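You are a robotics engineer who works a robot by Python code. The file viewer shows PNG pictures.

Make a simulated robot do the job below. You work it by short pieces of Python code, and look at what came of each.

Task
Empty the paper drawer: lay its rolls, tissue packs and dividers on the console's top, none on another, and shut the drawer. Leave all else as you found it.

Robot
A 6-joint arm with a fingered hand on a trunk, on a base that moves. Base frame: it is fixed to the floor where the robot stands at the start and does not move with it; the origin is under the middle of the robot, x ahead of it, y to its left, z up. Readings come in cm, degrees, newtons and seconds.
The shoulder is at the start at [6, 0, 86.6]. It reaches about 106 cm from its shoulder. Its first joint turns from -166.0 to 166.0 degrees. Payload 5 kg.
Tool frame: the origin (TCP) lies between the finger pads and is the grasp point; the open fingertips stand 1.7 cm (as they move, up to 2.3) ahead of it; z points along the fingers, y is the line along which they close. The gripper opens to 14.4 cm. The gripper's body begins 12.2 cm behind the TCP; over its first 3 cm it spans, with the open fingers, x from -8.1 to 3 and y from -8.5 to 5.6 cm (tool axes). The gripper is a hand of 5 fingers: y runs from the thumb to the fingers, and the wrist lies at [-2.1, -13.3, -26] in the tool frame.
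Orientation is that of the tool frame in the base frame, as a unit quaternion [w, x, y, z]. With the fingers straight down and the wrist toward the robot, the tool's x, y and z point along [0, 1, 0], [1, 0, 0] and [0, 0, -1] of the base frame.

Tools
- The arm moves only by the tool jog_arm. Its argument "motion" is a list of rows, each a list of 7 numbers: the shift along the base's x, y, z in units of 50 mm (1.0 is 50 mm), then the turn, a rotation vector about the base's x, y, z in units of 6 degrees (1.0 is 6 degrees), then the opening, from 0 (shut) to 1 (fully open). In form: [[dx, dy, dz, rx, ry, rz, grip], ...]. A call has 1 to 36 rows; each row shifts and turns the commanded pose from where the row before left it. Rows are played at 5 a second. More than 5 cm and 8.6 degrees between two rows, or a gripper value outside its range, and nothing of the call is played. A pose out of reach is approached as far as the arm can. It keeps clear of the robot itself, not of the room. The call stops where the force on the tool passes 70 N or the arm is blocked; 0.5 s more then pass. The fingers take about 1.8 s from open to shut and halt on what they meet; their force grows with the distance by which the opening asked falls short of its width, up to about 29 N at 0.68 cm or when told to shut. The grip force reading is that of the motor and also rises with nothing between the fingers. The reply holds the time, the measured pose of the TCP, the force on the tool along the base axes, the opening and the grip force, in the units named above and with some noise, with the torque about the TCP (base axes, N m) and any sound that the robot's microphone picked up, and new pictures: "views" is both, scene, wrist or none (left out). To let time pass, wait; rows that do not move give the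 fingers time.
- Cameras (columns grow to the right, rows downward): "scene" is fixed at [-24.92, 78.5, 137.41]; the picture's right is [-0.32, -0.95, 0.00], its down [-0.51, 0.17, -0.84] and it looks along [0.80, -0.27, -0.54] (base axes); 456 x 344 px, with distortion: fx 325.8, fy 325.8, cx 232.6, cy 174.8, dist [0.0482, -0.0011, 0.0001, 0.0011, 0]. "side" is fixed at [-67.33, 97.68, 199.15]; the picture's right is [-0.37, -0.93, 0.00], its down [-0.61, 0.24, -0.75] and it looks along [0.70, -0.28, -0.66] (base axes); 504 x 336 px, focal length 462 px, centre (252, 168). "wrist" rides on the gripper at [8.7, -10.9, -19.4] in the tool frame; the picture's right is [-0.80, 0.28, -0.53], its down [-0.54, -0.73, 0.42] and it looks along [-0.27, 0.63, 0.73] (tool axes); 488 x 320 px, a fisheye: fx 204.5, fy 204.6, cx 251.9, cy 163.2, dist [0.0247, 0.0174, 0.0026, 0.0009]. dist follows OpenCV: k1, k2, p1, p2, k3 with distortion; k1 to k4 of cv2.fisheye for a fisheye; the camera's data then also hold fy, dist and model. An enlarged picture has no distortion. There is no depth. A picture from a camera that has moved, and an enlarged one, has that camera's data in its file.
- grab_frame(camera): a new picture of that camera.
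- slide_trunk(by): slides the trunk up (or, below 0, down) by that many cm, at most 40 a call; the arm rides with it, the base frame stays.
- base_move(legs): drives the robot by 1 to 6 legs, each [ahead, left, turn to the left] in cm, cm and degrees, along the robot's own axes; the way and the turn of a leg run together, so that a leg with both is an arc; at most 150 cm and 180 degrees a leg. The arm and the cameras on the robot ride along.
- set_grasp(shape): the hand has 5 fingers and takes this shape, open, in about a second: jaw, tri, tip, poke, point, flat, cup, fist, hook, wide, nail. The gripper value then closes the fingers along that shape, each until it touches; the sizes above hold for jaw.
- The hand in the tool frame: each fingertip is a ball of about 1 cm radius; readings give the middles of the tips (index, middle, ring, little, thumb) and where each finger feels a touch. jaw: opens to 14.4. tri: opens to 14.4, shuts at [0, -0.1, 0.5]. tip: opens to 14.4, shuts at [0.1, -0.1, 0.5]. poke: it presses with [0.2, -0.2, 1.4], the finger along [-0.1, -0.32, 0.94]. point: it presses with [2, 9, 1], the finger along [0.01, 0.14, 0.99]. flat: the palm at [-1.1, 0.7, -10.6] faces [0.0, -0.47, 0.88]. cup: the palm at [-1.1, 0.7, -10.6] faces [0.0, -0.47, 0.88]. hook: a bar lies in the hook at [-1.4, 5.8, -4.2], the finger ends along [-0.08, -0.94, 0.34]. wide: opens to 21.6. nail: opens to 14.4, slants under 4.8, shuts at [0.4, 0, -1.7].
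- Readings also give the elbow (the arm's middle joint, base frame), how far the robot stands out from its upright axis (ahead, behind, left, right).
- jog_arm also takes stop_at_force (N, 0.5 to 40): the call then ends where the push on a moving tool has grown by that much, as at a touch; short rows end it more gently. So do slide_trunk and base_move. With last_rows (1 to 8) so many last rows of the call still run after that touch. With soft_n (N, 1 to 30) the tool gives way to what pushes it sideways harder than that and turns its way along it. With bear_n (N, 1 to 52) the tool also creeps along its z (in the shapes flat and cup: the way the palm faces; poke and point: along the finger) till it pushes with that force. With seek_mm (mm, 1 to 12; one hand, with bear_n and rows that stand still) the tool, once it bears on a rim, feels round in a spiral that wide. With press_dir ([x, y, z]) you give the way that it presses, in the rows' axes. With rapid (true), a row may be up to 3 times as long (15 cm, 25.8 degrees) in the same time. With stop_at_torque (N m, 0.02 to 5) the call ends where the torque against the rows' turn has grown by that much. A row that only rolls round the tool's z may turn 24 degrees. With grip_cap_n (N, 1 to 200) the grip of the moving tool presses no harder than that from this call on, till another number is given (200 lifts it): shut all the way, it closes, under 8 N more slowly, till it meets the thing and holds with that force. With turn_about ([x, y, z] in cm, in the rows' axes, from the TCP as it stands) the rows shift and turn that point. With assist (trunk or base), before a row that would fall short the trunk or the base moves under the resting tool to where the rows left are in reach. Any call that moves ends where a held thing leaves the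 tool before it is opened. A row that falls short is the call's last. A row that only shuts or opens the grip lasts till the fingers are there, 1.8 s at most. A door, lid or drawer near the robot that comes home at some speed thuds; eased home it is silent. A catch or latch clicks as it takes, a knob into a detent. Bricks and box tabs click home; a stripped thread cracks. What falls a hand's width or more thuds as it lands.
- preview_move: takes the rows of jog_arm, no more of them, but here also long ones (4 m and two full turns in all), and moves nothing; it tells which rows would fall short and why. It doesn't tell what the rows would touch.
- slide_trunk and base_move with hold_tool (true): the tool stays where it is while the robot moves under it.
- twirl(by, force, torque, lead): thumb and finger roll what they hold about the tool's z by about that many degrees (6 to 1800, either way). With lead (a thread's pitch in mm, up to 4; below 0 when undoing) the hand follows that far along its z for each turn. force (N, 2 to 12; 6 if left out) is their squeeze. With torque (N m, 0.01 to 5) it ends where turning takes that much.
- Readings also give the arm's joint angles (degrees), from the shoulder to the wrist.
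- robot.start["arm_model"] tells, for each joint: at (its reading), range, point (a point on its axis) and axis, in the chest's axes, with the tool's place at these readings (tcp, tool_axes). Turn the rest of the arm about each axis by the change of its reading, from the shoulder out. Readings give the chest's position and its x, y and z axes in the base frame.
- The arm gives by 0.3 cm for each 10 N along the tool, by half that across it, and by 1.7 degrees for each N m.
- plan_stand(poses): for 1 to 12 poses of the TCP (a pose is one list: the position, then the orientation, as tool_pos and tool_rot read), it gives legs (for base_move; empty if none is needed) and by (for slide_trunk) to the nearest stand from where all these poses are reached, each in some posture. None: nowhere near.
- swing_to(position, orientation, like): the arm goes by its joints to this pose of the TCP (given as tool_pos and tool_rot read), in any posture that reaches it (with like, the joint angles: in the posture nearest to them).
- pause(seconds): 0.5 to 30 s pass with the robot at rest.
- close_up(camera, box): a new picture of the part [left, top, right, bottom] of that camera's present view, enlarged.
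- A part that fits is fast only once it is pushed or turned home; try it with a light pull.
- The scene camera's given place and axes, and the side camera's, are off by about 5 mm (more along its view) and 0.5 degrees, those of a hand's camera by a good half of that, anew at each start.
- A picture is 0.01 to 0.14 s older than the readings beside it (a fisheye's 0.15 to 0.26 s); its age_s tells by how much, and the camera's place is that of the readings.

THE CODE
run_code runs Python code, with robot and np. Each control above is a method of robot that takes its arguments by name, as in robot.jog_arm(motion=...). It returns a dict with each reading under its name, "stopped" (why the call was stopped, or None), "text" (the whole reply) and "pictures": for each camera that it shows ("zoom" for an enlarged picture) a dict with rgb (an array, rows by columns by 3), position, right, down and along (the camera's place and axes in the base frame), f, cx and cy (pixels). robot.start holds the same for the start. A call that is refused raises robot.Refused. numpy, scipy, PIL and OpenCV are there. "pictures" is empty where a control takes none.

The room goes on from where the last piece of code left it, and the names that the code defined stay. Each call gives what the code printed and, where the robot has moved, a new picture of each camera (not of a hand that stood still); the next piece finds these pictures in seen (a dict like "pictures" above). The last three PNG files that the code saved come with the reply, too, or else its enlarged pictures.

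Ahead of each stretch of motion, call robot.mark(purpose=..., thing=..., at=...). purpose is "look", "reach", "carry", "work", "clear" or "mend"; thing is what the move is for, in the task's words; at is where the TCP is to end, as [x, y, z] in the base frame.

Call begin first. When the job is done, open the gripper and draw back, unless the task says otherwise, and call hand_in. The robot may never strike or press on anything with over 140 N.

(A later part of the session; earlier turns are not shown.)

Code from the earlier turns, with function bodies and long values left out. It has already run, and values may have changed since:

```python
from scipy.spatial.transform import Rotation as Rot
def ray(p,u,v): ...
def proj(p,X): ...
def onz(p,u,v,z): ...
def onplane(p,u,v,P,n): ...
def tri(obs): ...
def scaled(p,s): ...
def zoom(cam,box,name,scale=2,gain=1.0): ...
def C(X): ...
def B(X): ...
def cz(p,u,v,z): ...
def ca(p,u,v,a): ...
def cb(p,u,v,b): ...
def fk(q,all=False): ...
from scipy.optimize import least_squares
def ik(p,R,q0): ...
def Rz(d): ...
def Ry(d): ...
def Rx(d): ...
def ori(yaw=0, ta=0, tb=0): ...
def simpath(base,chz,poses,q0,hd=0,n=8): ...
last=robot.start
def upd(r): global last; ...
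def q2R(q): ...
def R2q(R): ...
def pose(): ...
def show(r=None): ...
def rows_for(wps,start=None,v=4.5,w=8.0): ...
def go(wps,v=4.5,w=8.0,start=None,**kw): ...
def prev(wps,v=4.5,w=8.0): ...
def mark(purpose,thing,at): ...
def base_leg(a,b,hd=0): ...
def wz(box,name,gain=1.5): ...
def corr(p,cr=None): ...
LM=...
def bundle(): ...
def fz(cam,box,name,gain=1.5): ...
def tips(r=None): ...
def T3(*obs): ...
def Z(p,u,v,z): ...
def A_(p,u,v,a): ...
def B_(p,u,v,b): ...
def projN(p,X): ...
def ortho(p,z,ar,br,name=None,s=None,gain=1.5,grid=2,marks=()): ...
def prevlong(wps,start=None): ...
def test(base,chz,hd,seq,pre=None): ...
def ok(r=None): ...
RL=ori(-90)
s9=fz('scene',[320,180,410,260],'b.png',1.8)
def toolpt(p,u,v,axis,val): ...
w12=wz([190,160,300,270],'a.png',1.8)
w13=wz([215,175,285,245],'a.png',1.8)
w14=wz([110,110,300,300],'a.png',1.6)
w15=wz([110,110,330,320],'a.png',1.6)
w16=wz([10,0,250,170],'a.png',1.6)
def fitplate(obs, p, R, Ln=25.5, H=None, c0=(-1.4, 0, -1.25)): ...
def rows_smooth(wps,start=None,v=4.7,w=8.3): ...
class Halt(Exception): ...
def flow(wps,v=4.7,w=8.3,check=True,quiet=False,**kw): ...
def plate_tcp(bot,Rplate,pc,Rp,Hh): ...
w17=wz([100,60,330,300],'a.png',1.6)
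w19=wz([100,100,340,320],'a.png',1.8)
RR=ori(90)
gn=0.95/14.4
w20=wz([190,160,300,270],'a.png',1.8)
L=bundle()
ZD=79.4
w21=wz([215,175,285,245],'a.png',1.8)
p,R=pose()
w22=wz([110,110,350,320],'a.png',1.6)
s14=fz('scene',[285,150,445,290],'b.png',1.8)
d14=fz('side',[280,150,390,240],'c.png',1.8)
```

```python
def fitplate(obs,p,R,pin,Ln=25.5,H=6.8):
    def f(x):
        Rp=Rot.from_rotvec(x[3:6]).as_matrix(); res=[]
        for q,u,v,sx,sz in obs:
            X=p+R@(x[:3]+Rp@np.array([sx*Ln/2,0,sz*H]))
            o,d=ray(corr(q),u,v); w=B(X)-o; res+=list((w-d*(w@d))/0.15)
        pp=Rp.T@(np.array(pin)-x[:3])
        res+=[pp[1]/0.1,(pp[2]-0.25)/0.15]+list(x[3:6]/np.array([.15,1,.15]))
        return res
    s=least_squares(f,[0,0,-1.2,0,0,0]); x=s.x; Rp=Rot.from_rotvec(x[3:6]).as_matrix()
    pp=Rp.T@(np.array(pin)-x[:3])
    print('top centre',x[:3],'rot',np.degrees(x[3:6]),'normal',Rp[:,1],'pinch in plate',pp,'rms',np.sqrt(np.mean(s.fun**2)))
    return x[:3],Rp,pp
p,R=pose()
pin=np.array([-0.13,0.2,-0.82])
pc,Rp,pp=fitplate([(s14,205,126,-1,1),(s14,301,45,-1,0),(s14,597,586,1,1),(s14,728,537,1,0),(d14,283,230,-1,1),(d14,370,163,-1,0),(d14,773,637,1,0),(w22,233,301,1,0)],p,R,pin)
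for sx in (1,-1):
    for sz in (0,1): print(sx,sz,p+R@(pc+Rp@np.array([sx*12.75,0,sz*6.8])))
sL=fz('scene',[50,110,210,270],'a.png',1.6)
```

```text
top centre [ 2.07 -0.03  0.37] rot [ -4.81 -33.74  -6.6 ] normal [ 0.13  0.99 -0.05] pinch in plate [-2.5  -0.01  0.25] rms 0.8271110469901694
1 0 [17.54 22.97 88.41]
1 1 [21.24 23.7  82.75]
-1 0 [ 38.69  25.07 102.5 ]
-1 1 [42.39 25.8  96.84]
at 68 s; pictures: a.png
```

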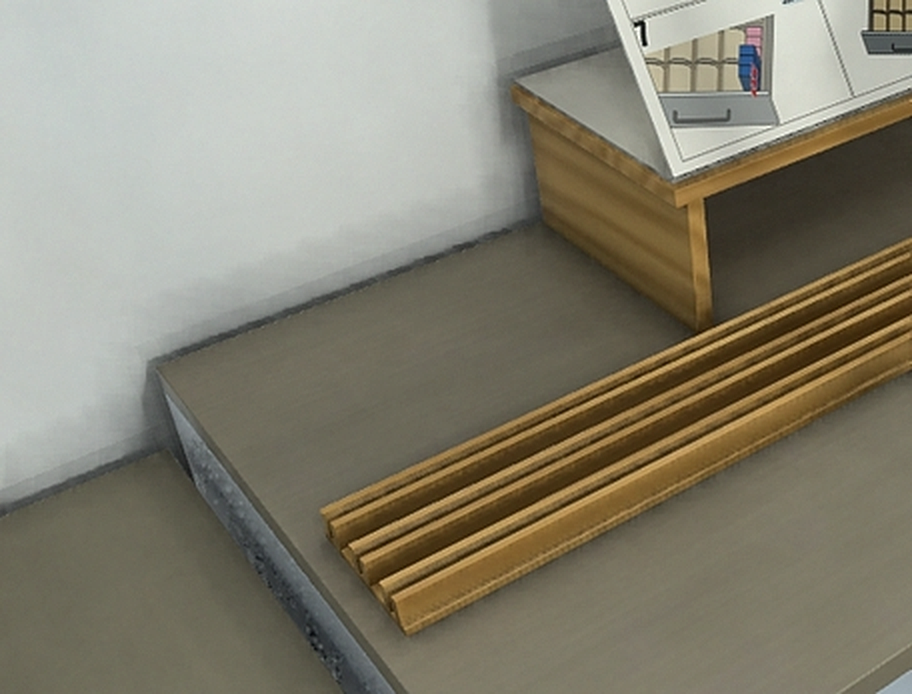

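```python
ZT=86.0
print('leg',Z(sL,697,332,ZT),Z(sL,543,222,ZT),'top',Z(sL,676,187,96.8),Z(sL,513,80,96.8),'BL',Z(sL,157,367,ZT),'edge',Z(sL,330,612,ZT),'rack',Z(sL,321,513,88.05),Z(sL,405,634,ZT))
def level_frame(Rp):
    n=Rp[:,1]; x=np.array([1.,0,0]); x=x-n*(x@n); x/=np.linalg.norm(x)
    return np.array([x,n,np.cross(x,n)]).T
Rlev=level_frame(Rp)
def plate_place(bot,tilt,Rlev,pin,pp,H=6.8,yaw=0):
    Rpl=Rz(yaw)@ori(0,tilt); Rt=Rpl@Rlev.T
    pinw=np.array(bot,float)+Rpl@np.array([pp[0],0,pp[2]-H])
    return pinw-Rt@pin,Rt,Rpl
PT,RT,Rpl=plate_place((78.5,55.4,ZT+.12),35,Rlev,pin,pp); up=-Rpl[:,2]
print(PT,RT)
P1=PT+up*8.5
def corners(P,R_,pc,Rp,Ln=25.5,H=6.8): return [P+R_@(pc+Rp@np.array([sx*Ln/2,0,sz*H])) for sx in (1,-1) for sz in (0,1)]
print(P1,corners(P1,RT,pc,Rp))
```

```text
leg [71.74 41.39 86.  ] [90.73 41.62 86.  ] top [71.63 41.98 96.8 ] [91.82 41.67 96.8 ] BL [90.77 68.43 86.  ] edge [63.67 68.97 86.  ] rack [68.49 66.94 88.05] [59.83 66.85 86.  ]
[75.03 53.06 90.7 ] [[ 0.11  0.84  0.54]
 [ 0.99 -0.13  0.01]
 [ 0.08  0.53 -0.84]]
[70.15 53.06 97.66] [array([74.6 , 65.74, 91.71]), array([77.85, 61.97, 87.07]), array([ 66.5 ,  44.5 , 103.27]), array([69.75, 40.74, 98.63])]
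at 68 s; pictures: none, as the robot has not moved
```

```python
P1=PT+up*8.8+[0,2.6,0]
mark('carry','divider',PT)
flow([((32,27,103),ori(75,0),0,3),((50,48,103),ori(25,18),0,4),((63,P1[1],101.5),RT,0,3.5),(P1,RT,0,2.5)],w=7.5)
print(last['fingertips'])
w23=wz([110,110,350,320],'a.png',1.6)
s15=fz('scene',[60,80,220,240],'b.png',1.8)
d15=fz('side',[110,100,250,230],'c.png',1.8)
```

```text
t 72.7 stopped None | tcp [69.97 55.54 97.8 ] y [ 0.84 -0.13  0.53] z [ 0.54  0.01 -0.84] | F [-0.25  0.43 -1.1 ] T [ 0.02 -0.04 -0.01] | w 0.0 gf 12.1
   q [-32.7, 33.6, 0.0, 67.8, -81.7, 42.9, 74.9] chest [-15.12  20.52  89.65]
   > touch: [[-0.01, 0.54, -0.71], -, -, -, [0.02, 0.28, -1.13]]
   > joints allow a turn about the tool's z of: [40.0, -30.0]
[[0.56, 1.25, -1.48], [-1.21, -0.29, -8.3], [-3.5, -0.56, -9.3], [-5.2, -0.74, -10.0], [0.51, -0.66, -1.98]]
at 73 s; pictures: scene, wrist, side, a.png, b.png, c.png
```

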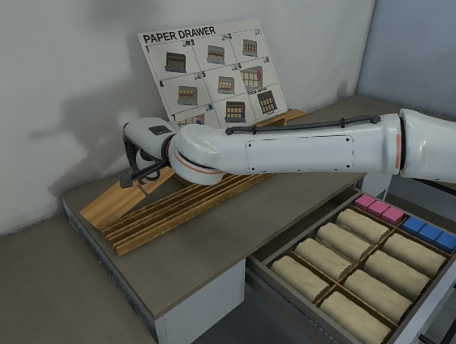

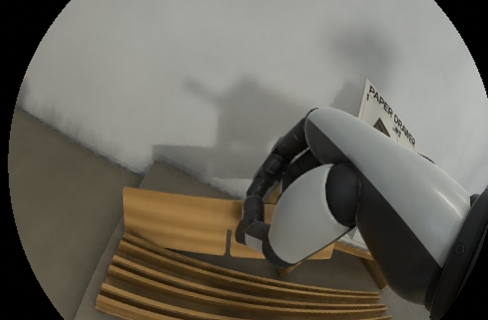

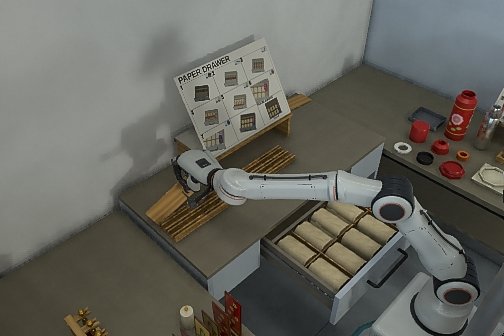

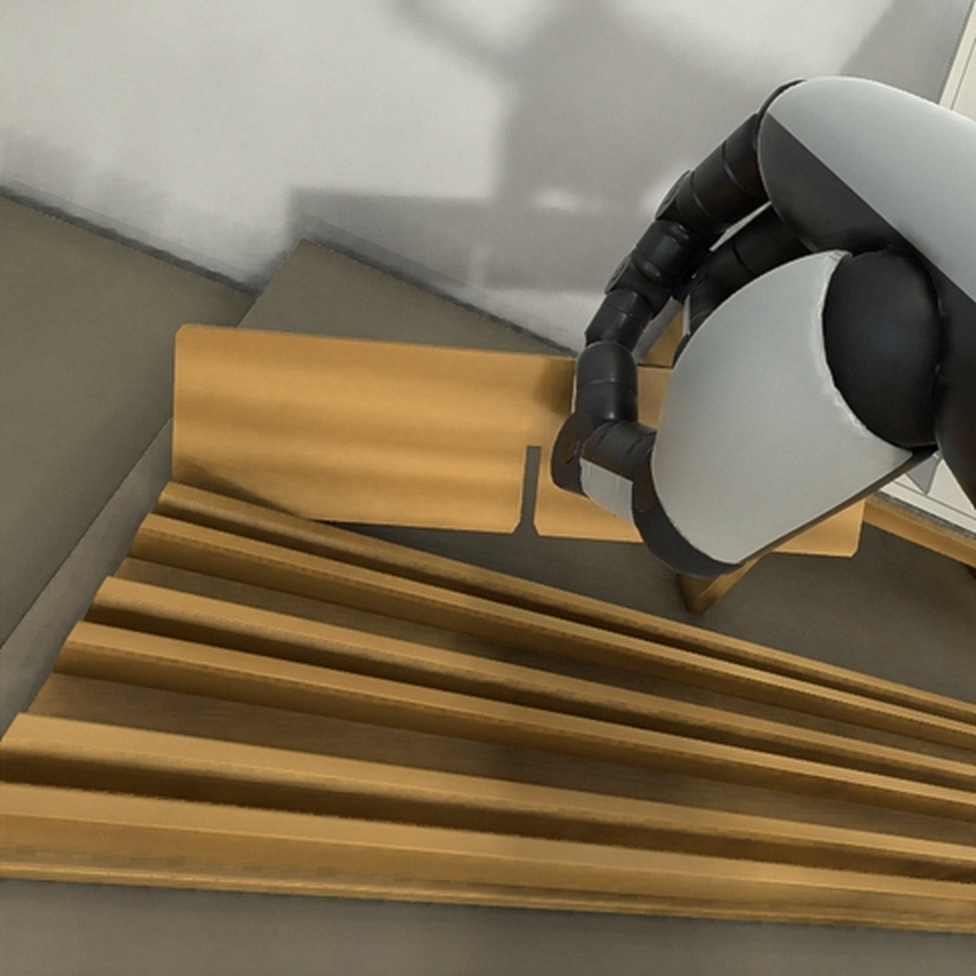

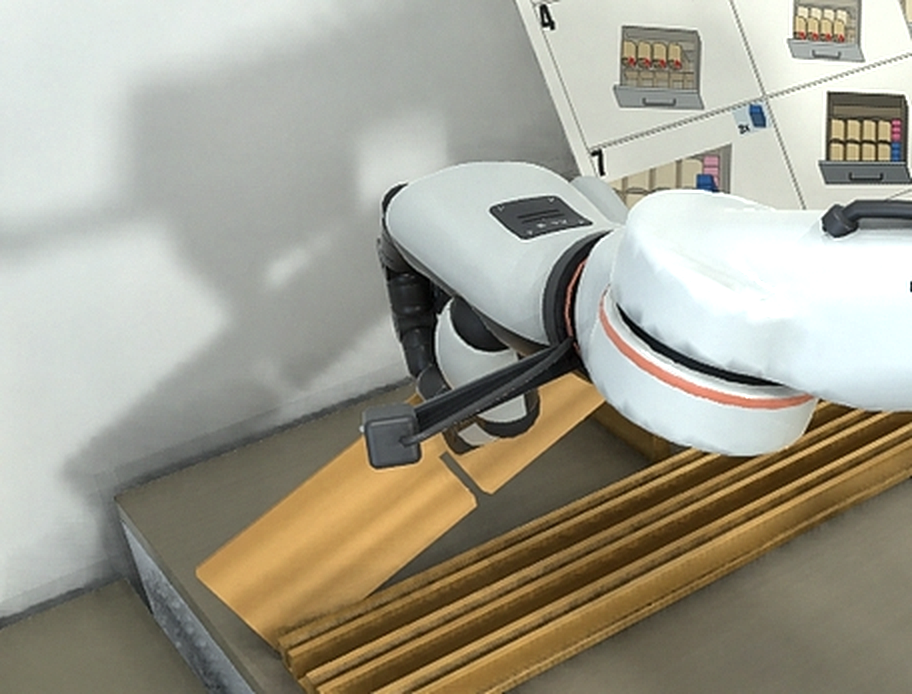

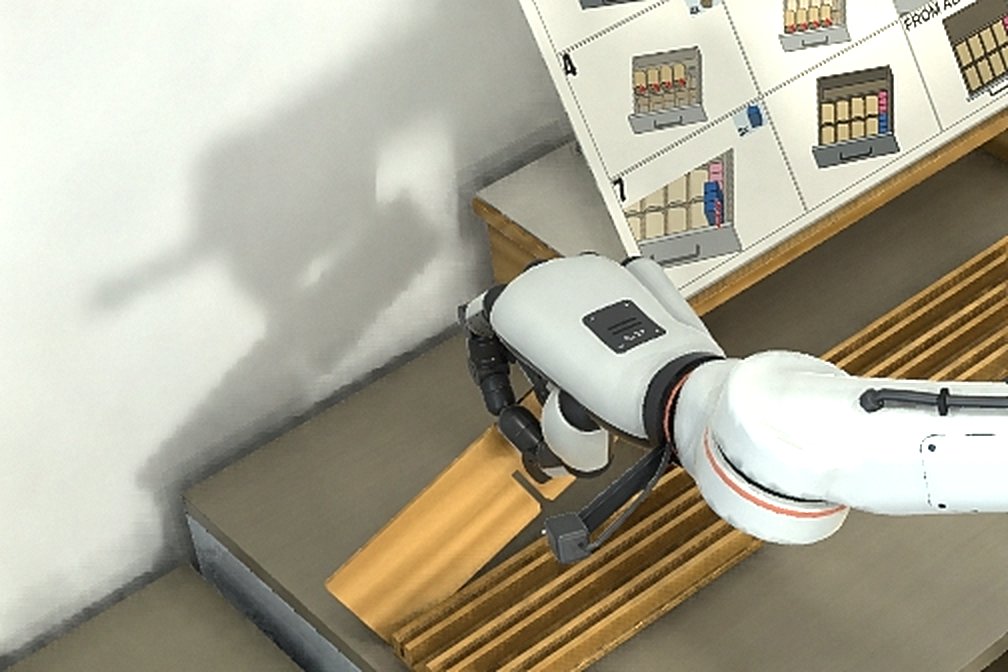

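```python
p,R=pose()
print('left top',T3((w23,176,324),(s15,194,570),(d15,324,582)),'slot',T3((w23,533,446),(s15,446,454),(d15,517,474)))
def fitplate(obs,p,R,pin,Ln=25.5,H=6.8,x0=(0,0,-1.2,0,0,0)):
    def f(x):
        Rp=Rot.from_rotvec(x[3:6]).as_matrix(); res=[]
        for q,u,v,sx,sz in obs:
            X=p+R@(x[:3]+Rp@np.array([sx*Ln/2,0,sz*H]))
            o,d=ray(corr(q),u,v); w=B(X)-o; res+=list((w-d*(w@d))/0.15)
        pp=Rp.T@(np.array(pin)-x[:3])
        res+=[pp[1]/0.15,(pp[2]-0.2)/0.2]+list(x[3:6]/np.array([1,1,.3]))
        return res
    s=least_squares(f,x0); x=s.x; Rp=Rot.from_rotvec(x[3:6]).as_matrix()
    pp=Rp.T@(np.array(pin)-x[:3])
    print('top centre',x[:3],'rot',np.degrees(x[3:6]),'normal (tool)',Rp[:,1],'(world)',R@Rp[:,1],'pinch in plate',pp,'rms',np.sqrt(np.mean(s.fun**2)))
    return x[:3],Rp,pp
pin=np.array([0,0.41,-0.92])
pc,Rp,pp=fitplate([(w23,176,324,1,0),(s15,194,570,1,0),(d15,324,582,1,0),(w23,533,446,0,.5),(s15,446,454,0,.5),(d15,517,474,0,.5),(w23,857,556,-1,1),(w23,528,535,0,1),(s15,483,498,0,1)],p,R,pin)
print(corners(p,R,pc,Rp))
```

```text
left top (array([71.65, 69.12, 92.09]), [0.23, 0.03, 0.24]) slot (array([68.82, 56.17, 94.67]), [0.12, 0.09, 0.03])
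top centre [ 2.08 -0.18  0.02] rot [ 55.12 -31.12  -1.82] normal (tool) [-0.21  0.58  0.79] (world) [ 0.89 -0.28 -0.37] pinch in plate [-2.35  0.04  0.07] rms 0.6579912521106194
[array([71.34, 69.06, 92.36]), array([68.27, 66.71, 86.76]), array([ 68.76,  46.19, 103.35]), array([65.69, 43.85, 97.75])]
at 73 s; pictures: none, as the robot has not moved
```

```python
RT2=Ry(6)@RT
mark('mend','divider',[77.5,56,100])
flow([((73.5,56,100.3),RT2,0,0.8),((77.5,56,100.3),RT2,0,1.0)])
print(last['fingertips'])
w24=wz([110,110,350,320],'a.png',1.6)
s16=fz('scene',[60,80,220,240],'b.png',1.8)
d16=fz('side',[110,100,250,230],'c.png',1.8)
```

```text
would fall short: row 11 (row 11: the arm is stretched; short by 0.5 cm and 0.0 degrees; the last pose is in reach with the trunk moved by 5.0 cm; with assist the robot looks for a place from which the rows are in reach)
fingertips at the last pose, as now bent (base frame): [[49.4, 82.5, 102.3], [45.8, 79.3, 107.6], [45.8, 76.9, 108.2], [45.8, 75.1, 108.7], [47.7, 82.0, 101.9]]
Traceback (most recent call last):
  File "code50", line 4, in <module>
    flow([((73.5,56,100.3),RT2,0,0.8),((77.5,56,100.3),RT2,0,1.0)])
    ~~~~^^^^^^^^^^^^^^^^^^^^^^^^^^^^^^^^^^^^^^^^^^^^^^^^^^^^^^^^^^^
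  File "code39", line 26, in flow
    if not t.startswith('every') and 'assist' not in kw: print(t); raise Halt('preview')
                                                                   ^^^^^^^^^^^^^^^^^^^^^
Halt: preview
at 73 s; pictures: scene, wrist, side
```

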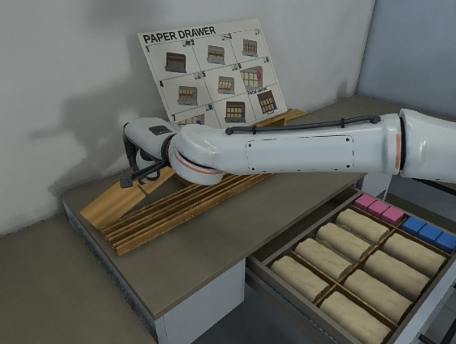

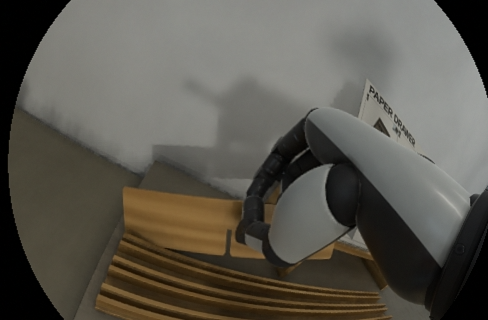

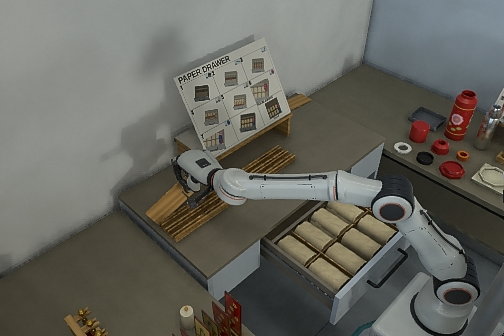

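```python
RT2=Ry(2)@RT
flow([((73.5,56,100.0),RT2,0,0.8),((77.5,56,99.8),RT2,0,1.0)])
print(last['fingertips'])
w24=wz([110,110,350,320],'a.png',1.6)
s16=fz('scene',[60,80,220,240],'b.png',1.8)
d16=fz('side',[110,100,250,230],'c.png',1.8)
```

```text
t 76.3 stopped None | tcp [77.41 56.   99.85] y [ 0.85 -0.13  0.51] z [ 0.51  0.   -0.86] | F [0.74 0.45 0.  ] T [-0.   -0.01  0.  ] | w 0.0 gf 12.2
   q [-29.6, 51.9, 0.0, 33.5, -63.0, 50.2, 46.6] chest [-15.09  20.52  89.65]
   > touch: [[-0.06, 0.48, -0.73], -, -, -, [0.03, 0.4, -1.13]]
   > joints allow a turn about the tool's z of: [10.0, -30.0]
[[0.42, 1.18, -1.37], [-1.21, -0.29, -8.3], [-3.5, -0.56, -9.3], [-5.2, -0.74, -10.0], [0.37, -0.47, -1.97]]
at 76 s; pictures: scene, wrist, side, a.png, b.png, c.png
```

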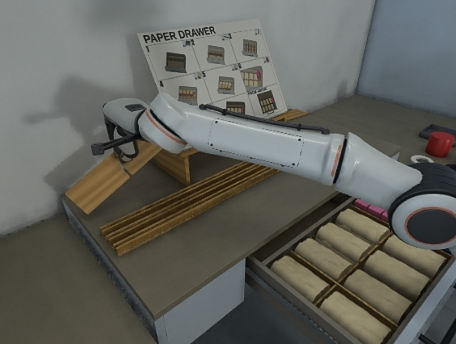

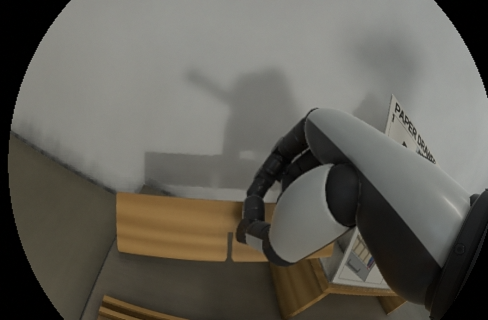

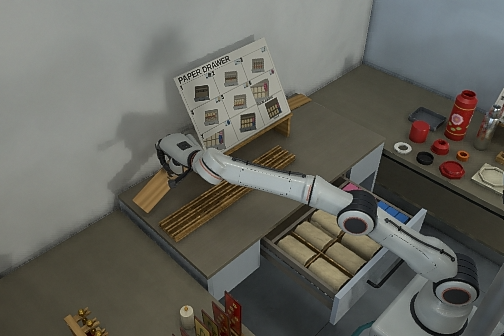

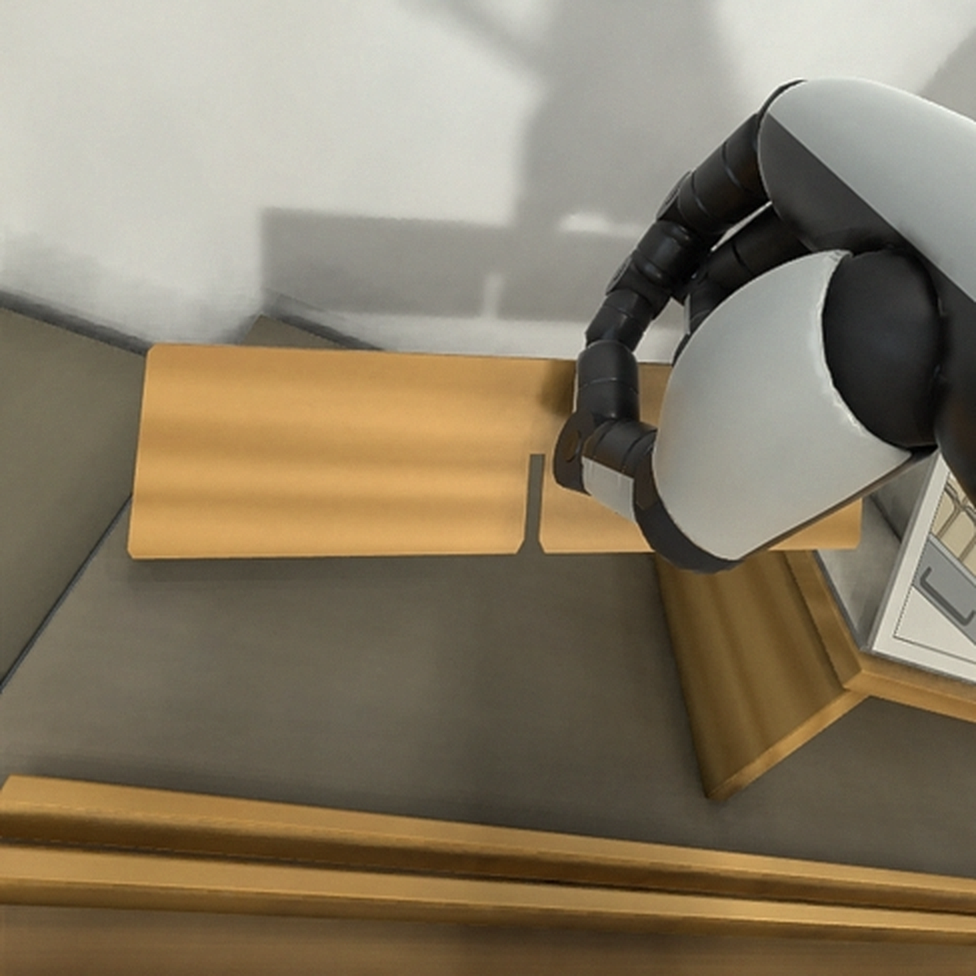

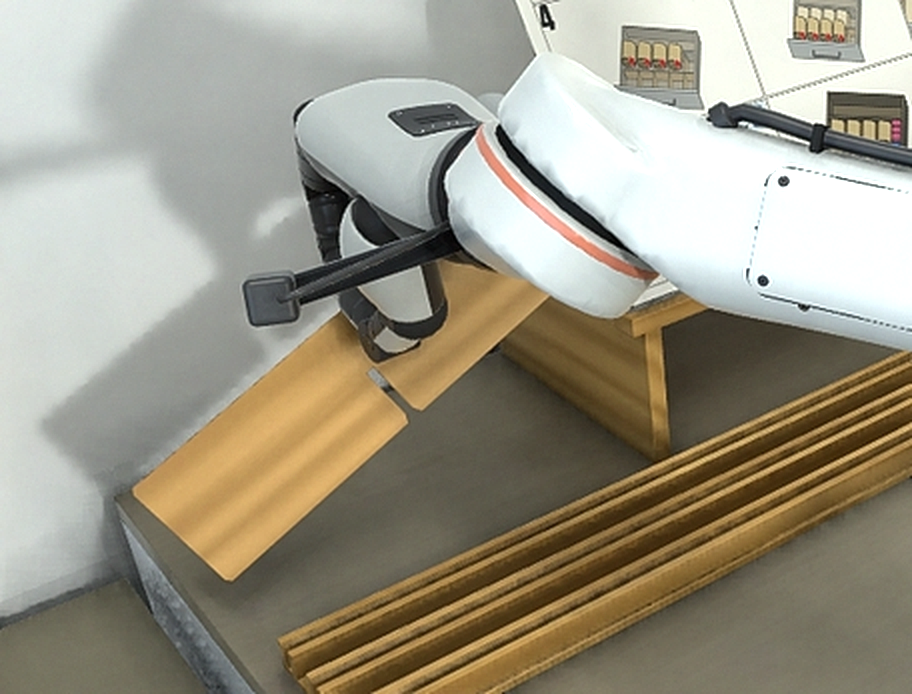

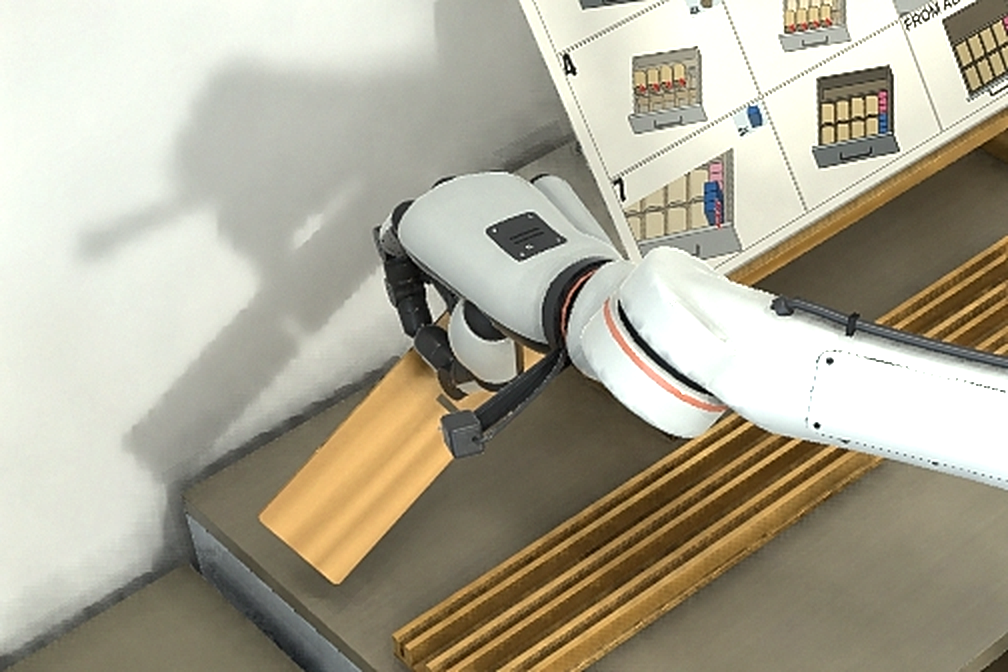

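```python
p,R=pose(); pin=np.array([0,0.44,-0.93])
pc,Rp,pp=fitplate([(w24,147,344,1,0),(s16,131,492,1,0),(d16,258,518,1,0),(w24,127,559,1,1),(s16,228,583,1,1),(d16,338,586,1,1),(w24,537,454,0,.5),(s16,370,371,0,.5),(d16,440,396,0,.5),(w24,860,549,-1,1)],p,R,pin)
print(corners(p,R,pc,Rp))
```

```text
top centre [ 2.17 -0.45 -0.12] rot [ 62.   -30.59  -6.07] normal (tool) [-0.17  0.48  0.86] (world) [ 0.83 -0.23 -0.51] pinch in plate [-2.48  0.1  -0.01] rms 0.6353417499097677
[array([77.12, 69.76, 94.48]), array([73.3 , 67.36, 89.39]), array([ 77.29,  46.66, 105.26]), array([ 73.47,  44.25, 100.18])]
at 76 s; pictures: none, as the robot has not moved
```

```python
RT3=Rz(15)@R
pinw=lambda X: np.array(X,float)-RT3@pin
mark('carry','divider',pinw((75.6,53.0,91.9)))
flow([(pinw((78.9,55.8,97.8)),RT3,0,1.0),(pinw((77.6,55.3,95.5)),RT3,0,0.8),(pinw((75.9,53.1,92.3)),RT3,0,0.8)],w=4)
print(last['fingertips'])
w25=wz([110,110,350,320],'a.png',1.6)
s17=fz('scene',[60,100,220,240],'b.png',1.8)
d17=fz('side',[110,110,250,230],'c.png',1.8)
```

```text
t 79.9 stopped None | tcp [76.04 53.27 91.31] y [0.86 0.09 0.5 ] z [ 0.49  0.13 -0.86] | F [-0.37  0.92  0.4 ] T [ 0.03 -0.    0.02] | w 0.0 gf 12.1
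   q [-22.9, 40.3, 0.0, 64.9, -60.6, 16.4, 60.6] chest [-15.09  20.5   89.65]
   > joints allow a turn about the tool's z of: [50.0, 0.0]
[[0.51, 1.01, -1.5], [-1.21, -0.29, -8.3], [-3.52, -0.63, -9.2], [-5.2, -0.74, -10.0], [0.31, -0.52, -1.9]]
at 80 s; pictures: scene, wrist, side, a.png, b.png, c.png
```

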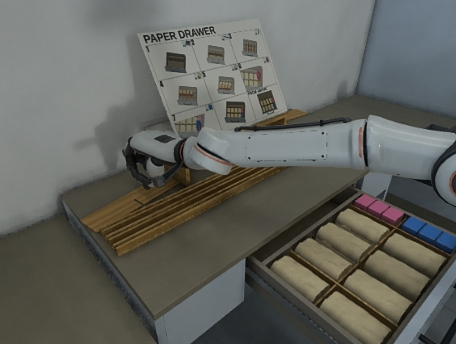

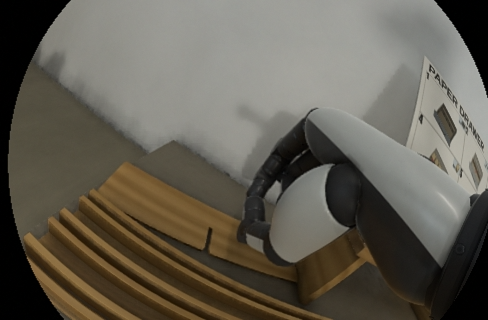

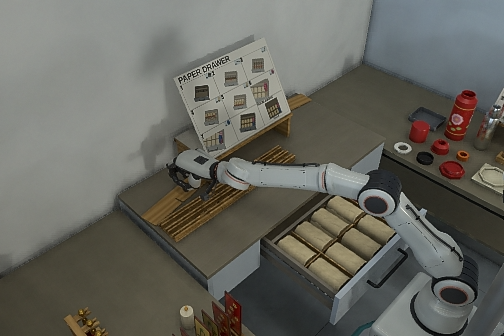

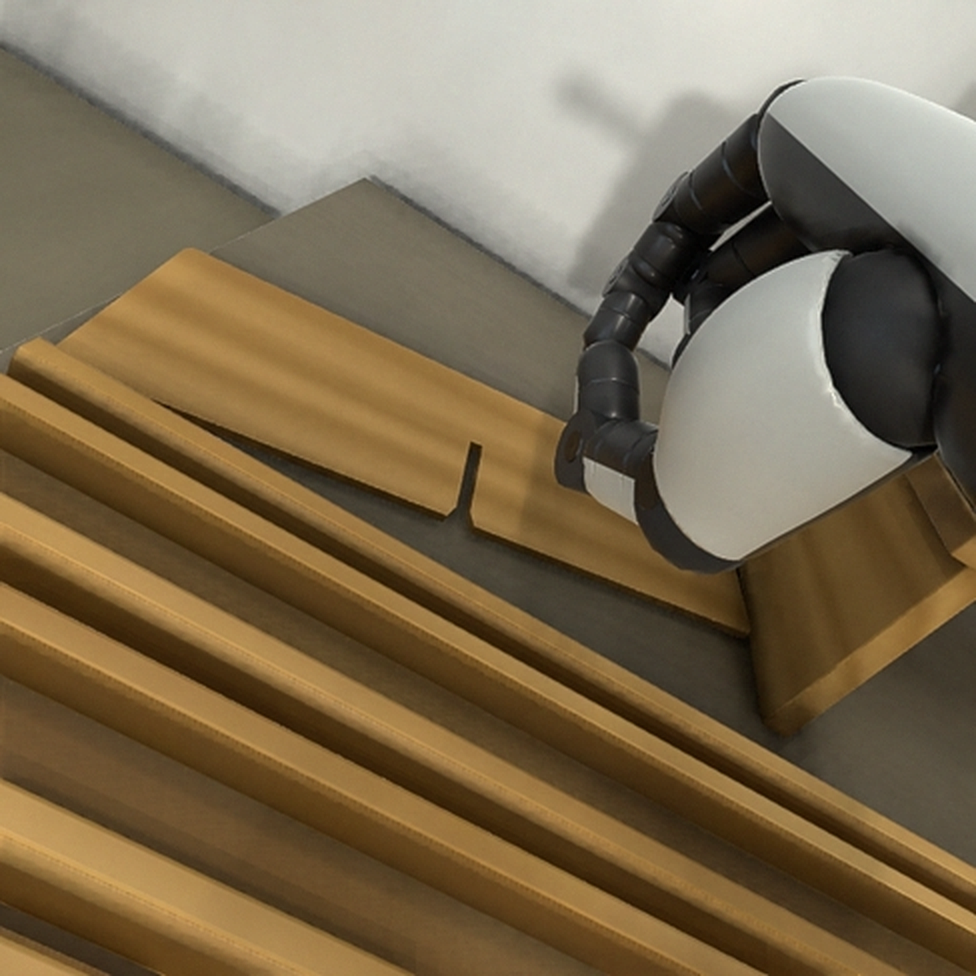

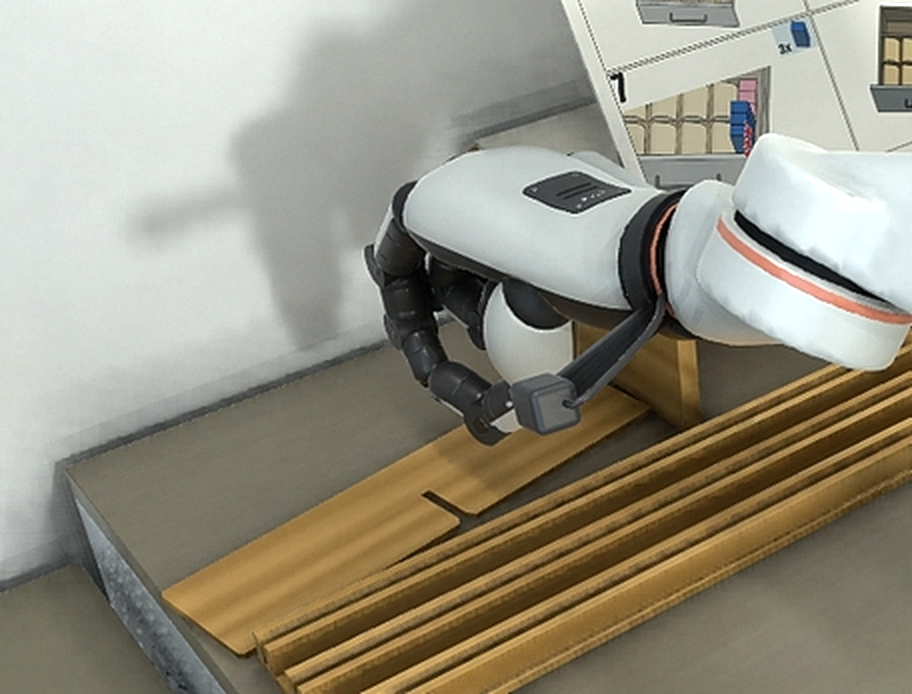

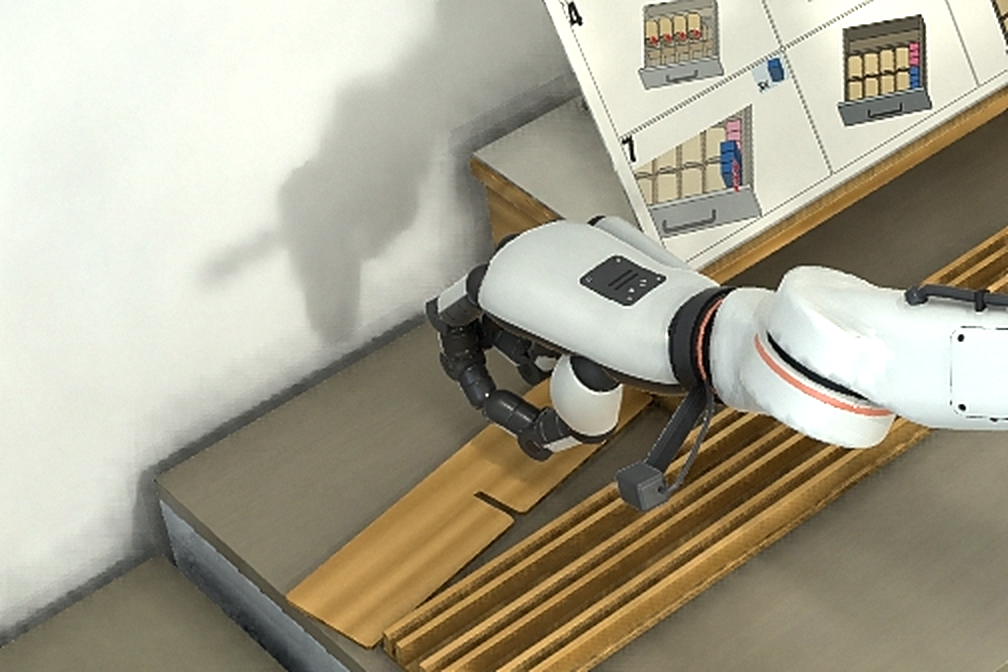

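```python
print('left far',T3((w25,186,245),(s17,160,591),(d17,285,596)),'slot',T3((w25,476,444),(s17,427,493),(d17,478,493)),'right near',T3((w25,748,631),(s17,650,408),(d17,654,398)))
for pic,uvs in [(w25,[(186,245),(748,631),(476,444),(455,520),(570,425)]),(s17,[(160,591),(243,654),(650,408)]),(d17,[(285,596),(372,648),(654,398)])]:
    print([Z(pic,*uv,ZT+.35) for uv in uvs])
print('leg',Z(w25,780,735,ZT),'BL',Z(w25,366,177,ZT),'rack',Z(s17,254,634,88.05))
```

```text
left far (array([76.23, 68.64, 86.63]), [0.15, 0.06, 0.11]) slot (array([75.25, 55.18, 86.41]), [0.08, 0.04, 0.09]) right near (array([74.53, 41.64, 86.06]), [0.06, 0.05, 0.05])
[array([76.32, 68.78, 86.35]), array([74.13, 41.99, 86.35]), array([75.22, 55.23, 86.35]), array([71.63, 54.8 , 86.35]), array([79.49, 51.55, 86.35])]
[array([76.67, 68.52, 86.35]), array([69.65, 67.32, 86.35]), array([74.21, 41.87, 86.35])]
[array([76.62, 68.51, 86.35]), array([69.64, 67.29, 86.35]), array([74.3 , 41.77, 86.35])]
leg [71.02 40.8  86.  ] BL [90.36 68.28 86.  ] rack [68.53 66.89 88.05]
at 80 s; pictures: none, as the robot has not moved
```

```python
p,R=pose()
mark('reach','divider',[28.8,33.2,78.1])
flow([(p+[-3,0,4],R,gn,3),((55,45,96),ori(-25,18),gn),((34,35,91),ori(-80,3),gn),((28.8,33.2,85),RL,gn),((28.8,33.2,80.2),RL,gn,2.5)])
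print(last['fingertips'])
w26=wz([190,160,300,270],'a.png',1.8)
ortho(w26,ZD,(22,36),(26,40),'b.png',grid=1)
t=C(w21['tool'][0]); print([toolpt(w21,*uv,2,t[2]-ZD) for uv in [(20,48),(300,225),(740,490)]])
```

```text
t 85.0 stopped None | tcp [28.82 33.36 80.3 ] y [-0. -1.  0.] z [ 0. -0. -1.] | F [-0.68  0.18 -0.8 ] T [0.   0.03 0.04] | w 0.87 gf 0.0
   q [-36.1, 5.7, 0.0, 115.8, -60.3, 100.4, 105.5] chest [-15.22  20.6   89.7 ]
   > joints allow a turn about the tool's z of: [110.0, -90.0]
[[0.32, 1.47, -1.49], [-1.16, -0.6, -6.68], [-3.55, -0.98, -7.84], [-5.22, -1.19, -8.64], [0.32, -1.6, -1.76]]
[array([ 5.32,  0.16, -1.06]), array([ 2.68,  0.13, -1.06]), array([-1.8 ,  0.19, -1.06])]
at 85 s; pictures: scene, wrist, side, a.png, b.png
```

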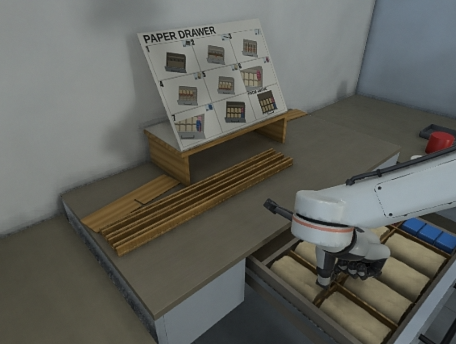

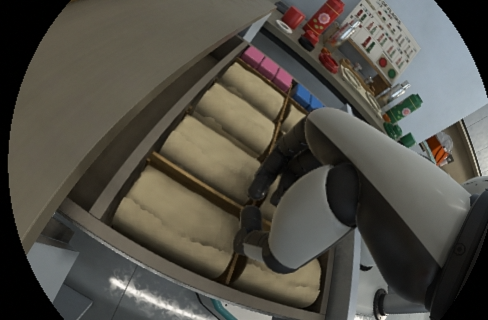

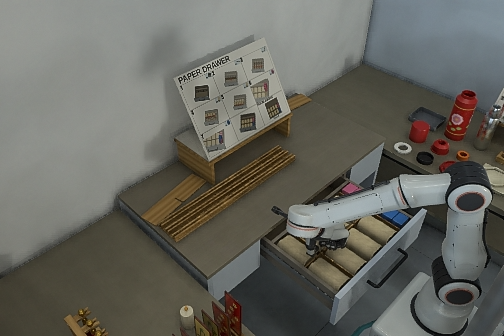

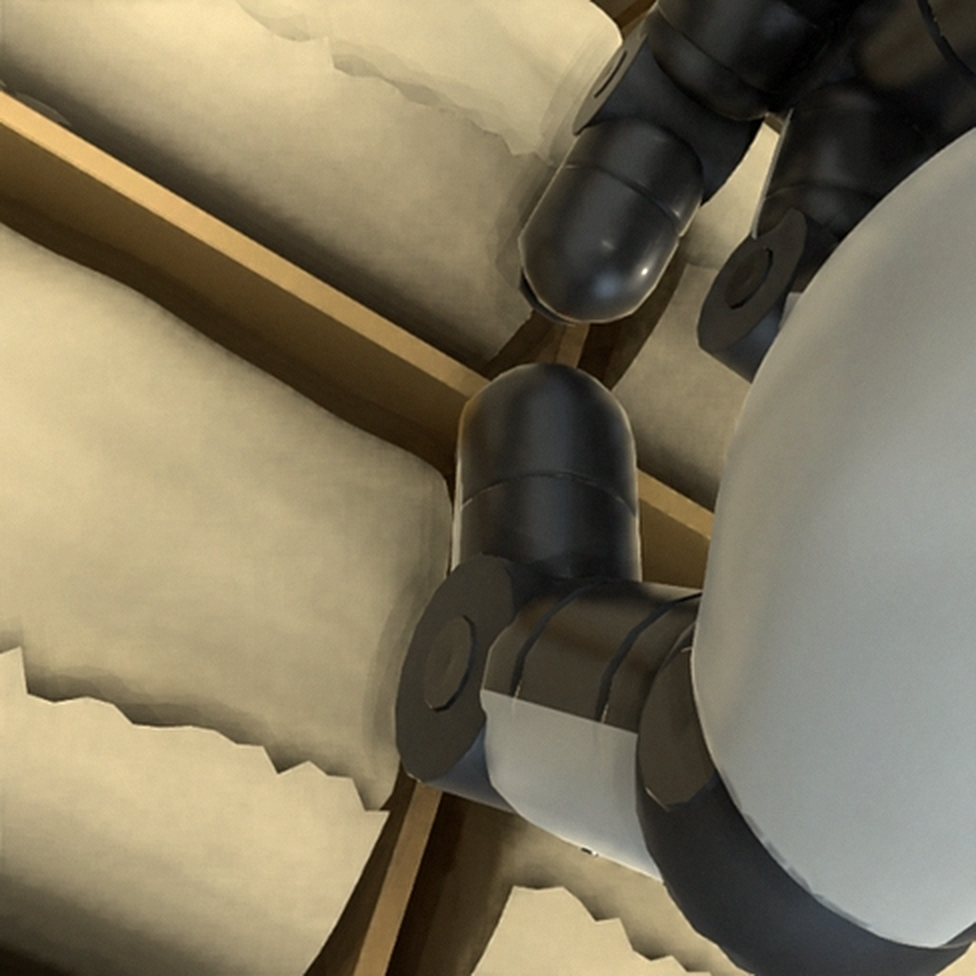

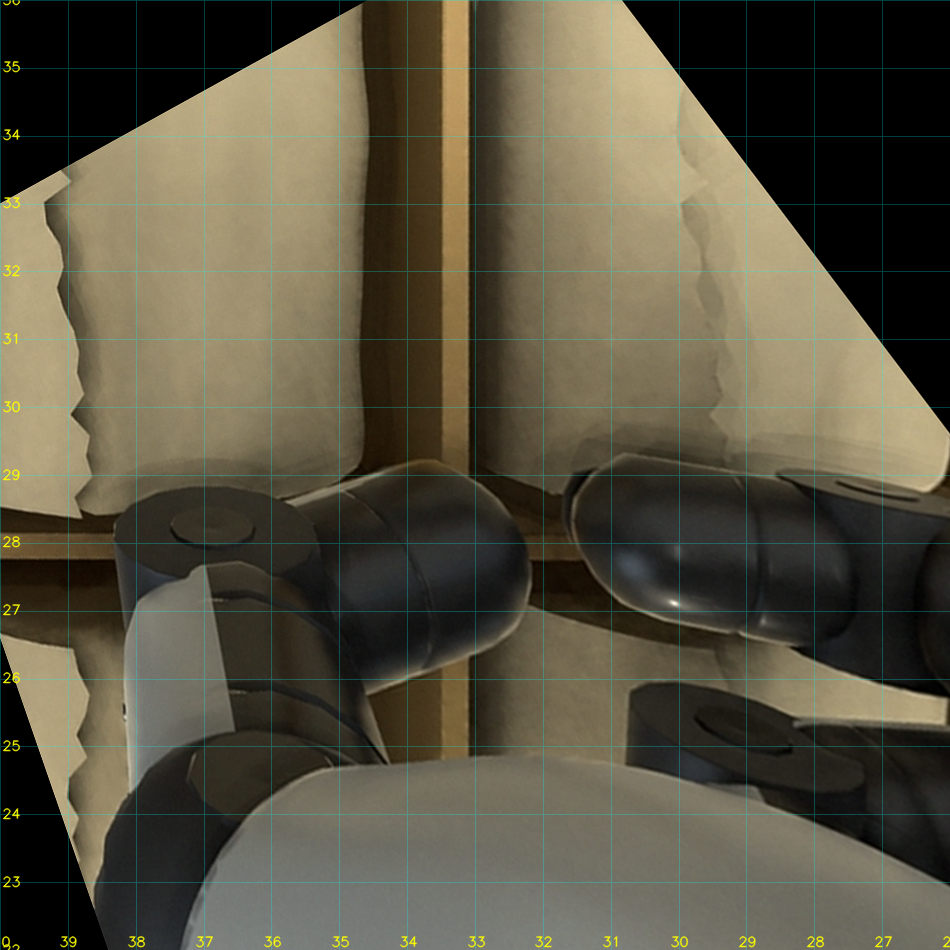

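```python
go([((29.0,33.22,79.3),RL,gn,0.6),((29.0,33.22,77.5),RL,gn,0.3)],stop_at_force=9)
print(last['fingertips'])
if last['tool_pos'][2]<78.5:
    go([(None,None,0)]*3,grip_cap_n=12,bear_n=9)
    print(last['fingertips'])
w27=wz([215,175,285,245],'a.png',1.8)
```

```text
t 87.0 stopped None | tcp [28.99 33.07 77.7 ] y [ 0.   -1.    0.01] z [ 0.01 -0.01 -1.  ] | F [-1.14  0.38  6.8 ] T [ 0.07 -0.05  0.  ] | w 1.08 gf 0.2
   q [-35.9, 7.5, 0.0, 117.6, -59.0, 95.9, 108.8] chest [-15.24  20.59  89.71]
   > touch: [-, -, -, -, [-0.99, -4.62, -1.78]]
   > joints allow a turn about the tool's z of: [110.0, -90.0]
[[0.4, 1.51, -1.77], [-1.16, -0.6, -6.68], [-3.55, -0.98, -7.84], [-5.22, -1.19, -8.64], [0.32, -1.6, -1.76]]
t 88.7 stopped None | tcp [29.02 33.14 77.73] y [-0. -1. -0.] z [ 0.  0. -1.] | F [0.11 0.5  8.4 ] T [ 0.06  0.02 -0.06] | w 0.08 gf 11.8
   q [-35.9, 7.6, 0.0, 117.6, -58.8, 95.7, 109.0] chest [-15.24  20.59  89.71]
   > mean force: [0.03, -0.11, 8.37]
   > touch: [[0.31, 0.19, -1.35], -, -, -, [0.24, -0.19, -1.64]]
   > joints allow a turn about the tool's z of: [110.0, -90.0]
[[0.49, 0.88, -1.71], [-1.08, -0.6, -8.07], [-3.55, -0.72, -9.11], [-5.19, -0.89, -9.75], [0.36, -1.09, -2.02]]
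at 89 s; pictures: scene, wrist, side, a.png
```

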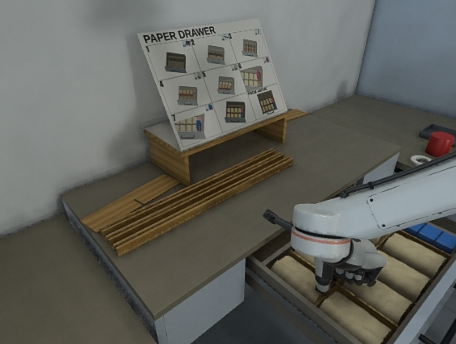

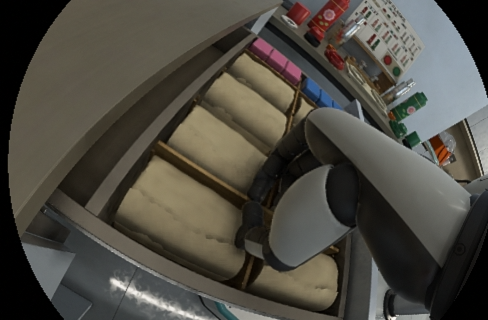

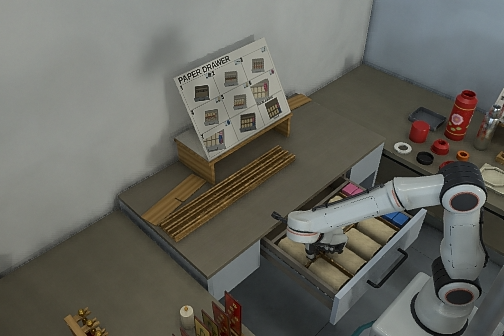

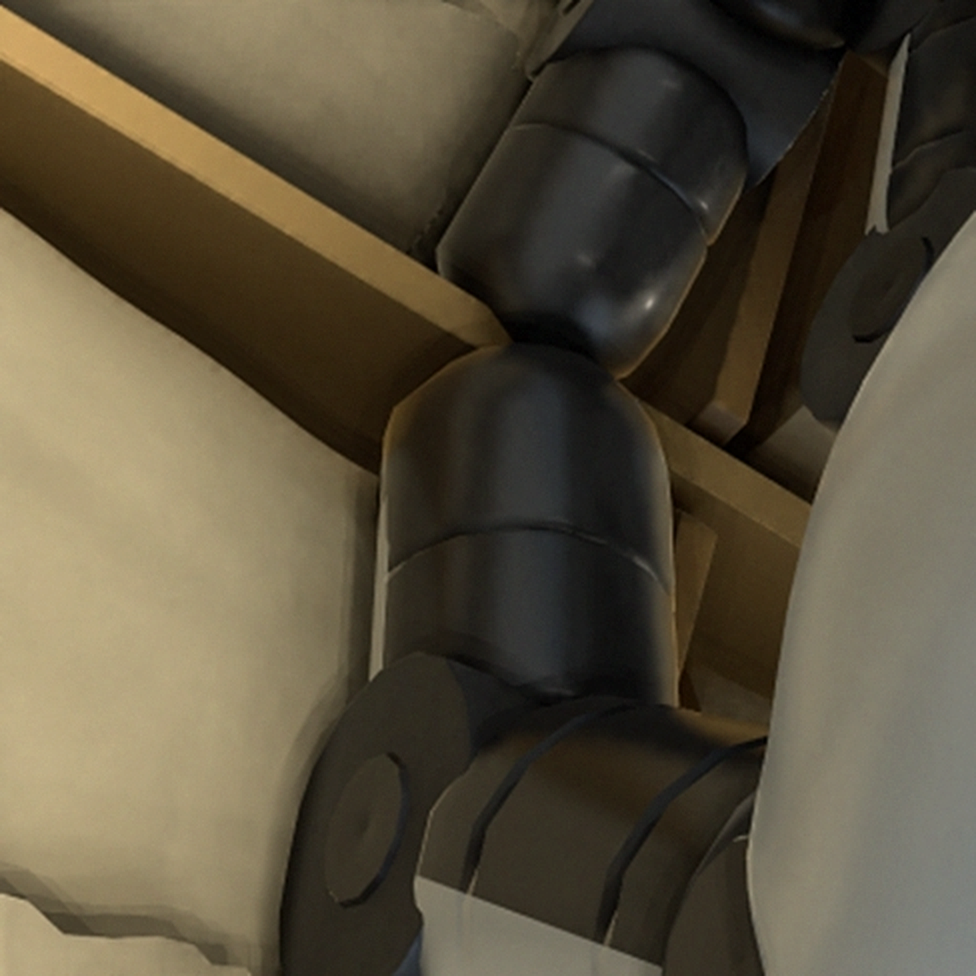

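```python
mark('carry','divider',[76,-12,91])
p,R=pose()
go([(p+[0,0.05,1.2],RL,0,0.4),(p+[0,0.05,4.5],RL,0,1.1),((p[0],p[1]+.05,86.5),RL,0,1.5),((p[0],p[1]+.05,94.5),RL,0,2.7),((p[0],p[1]+.05,96),RL,0,1.5)])
print(last['fingertips'])
w28=wz([110,110,350,320],'a.png',1.6)
s18=fz('scene',[270,160,456,320],'b.png',1.8)
d18=fz('side',[265,165,375,255],'c.png',1.8)
```

```text
t 92.2 stopped None | tcp [29.07 33.17 95.52] y [ 0. -1.  0.] z [ 0. -0. -1.] | F [ 0.34 -0.47 -0.1 ] T [-0.03  0.01  0.  ] | w 0.0 gf 5.3
   q [-35.9, -0.9, 0.0, 101.2, -75.3, 127.0, 80.3] chest [-15.22  20.59  89.7 ]
   > touch: [[0.39, 0.2, -1.6], -, -, -, [0.28, -0.24, -1.71]]
   > joints allow a turn about the tool's z of: [50.0, -70.0]
[[0.46, 0.88, -1.59], [-1.21, -0.28, -8.28], [-3.55, -0.61, -9.36], [-5.15, -0.8, -9.98], [0.39, -1.14, -1.8]]
at 92 s; pictures: scene, wrist, side, a.png, b.png, c.png
```

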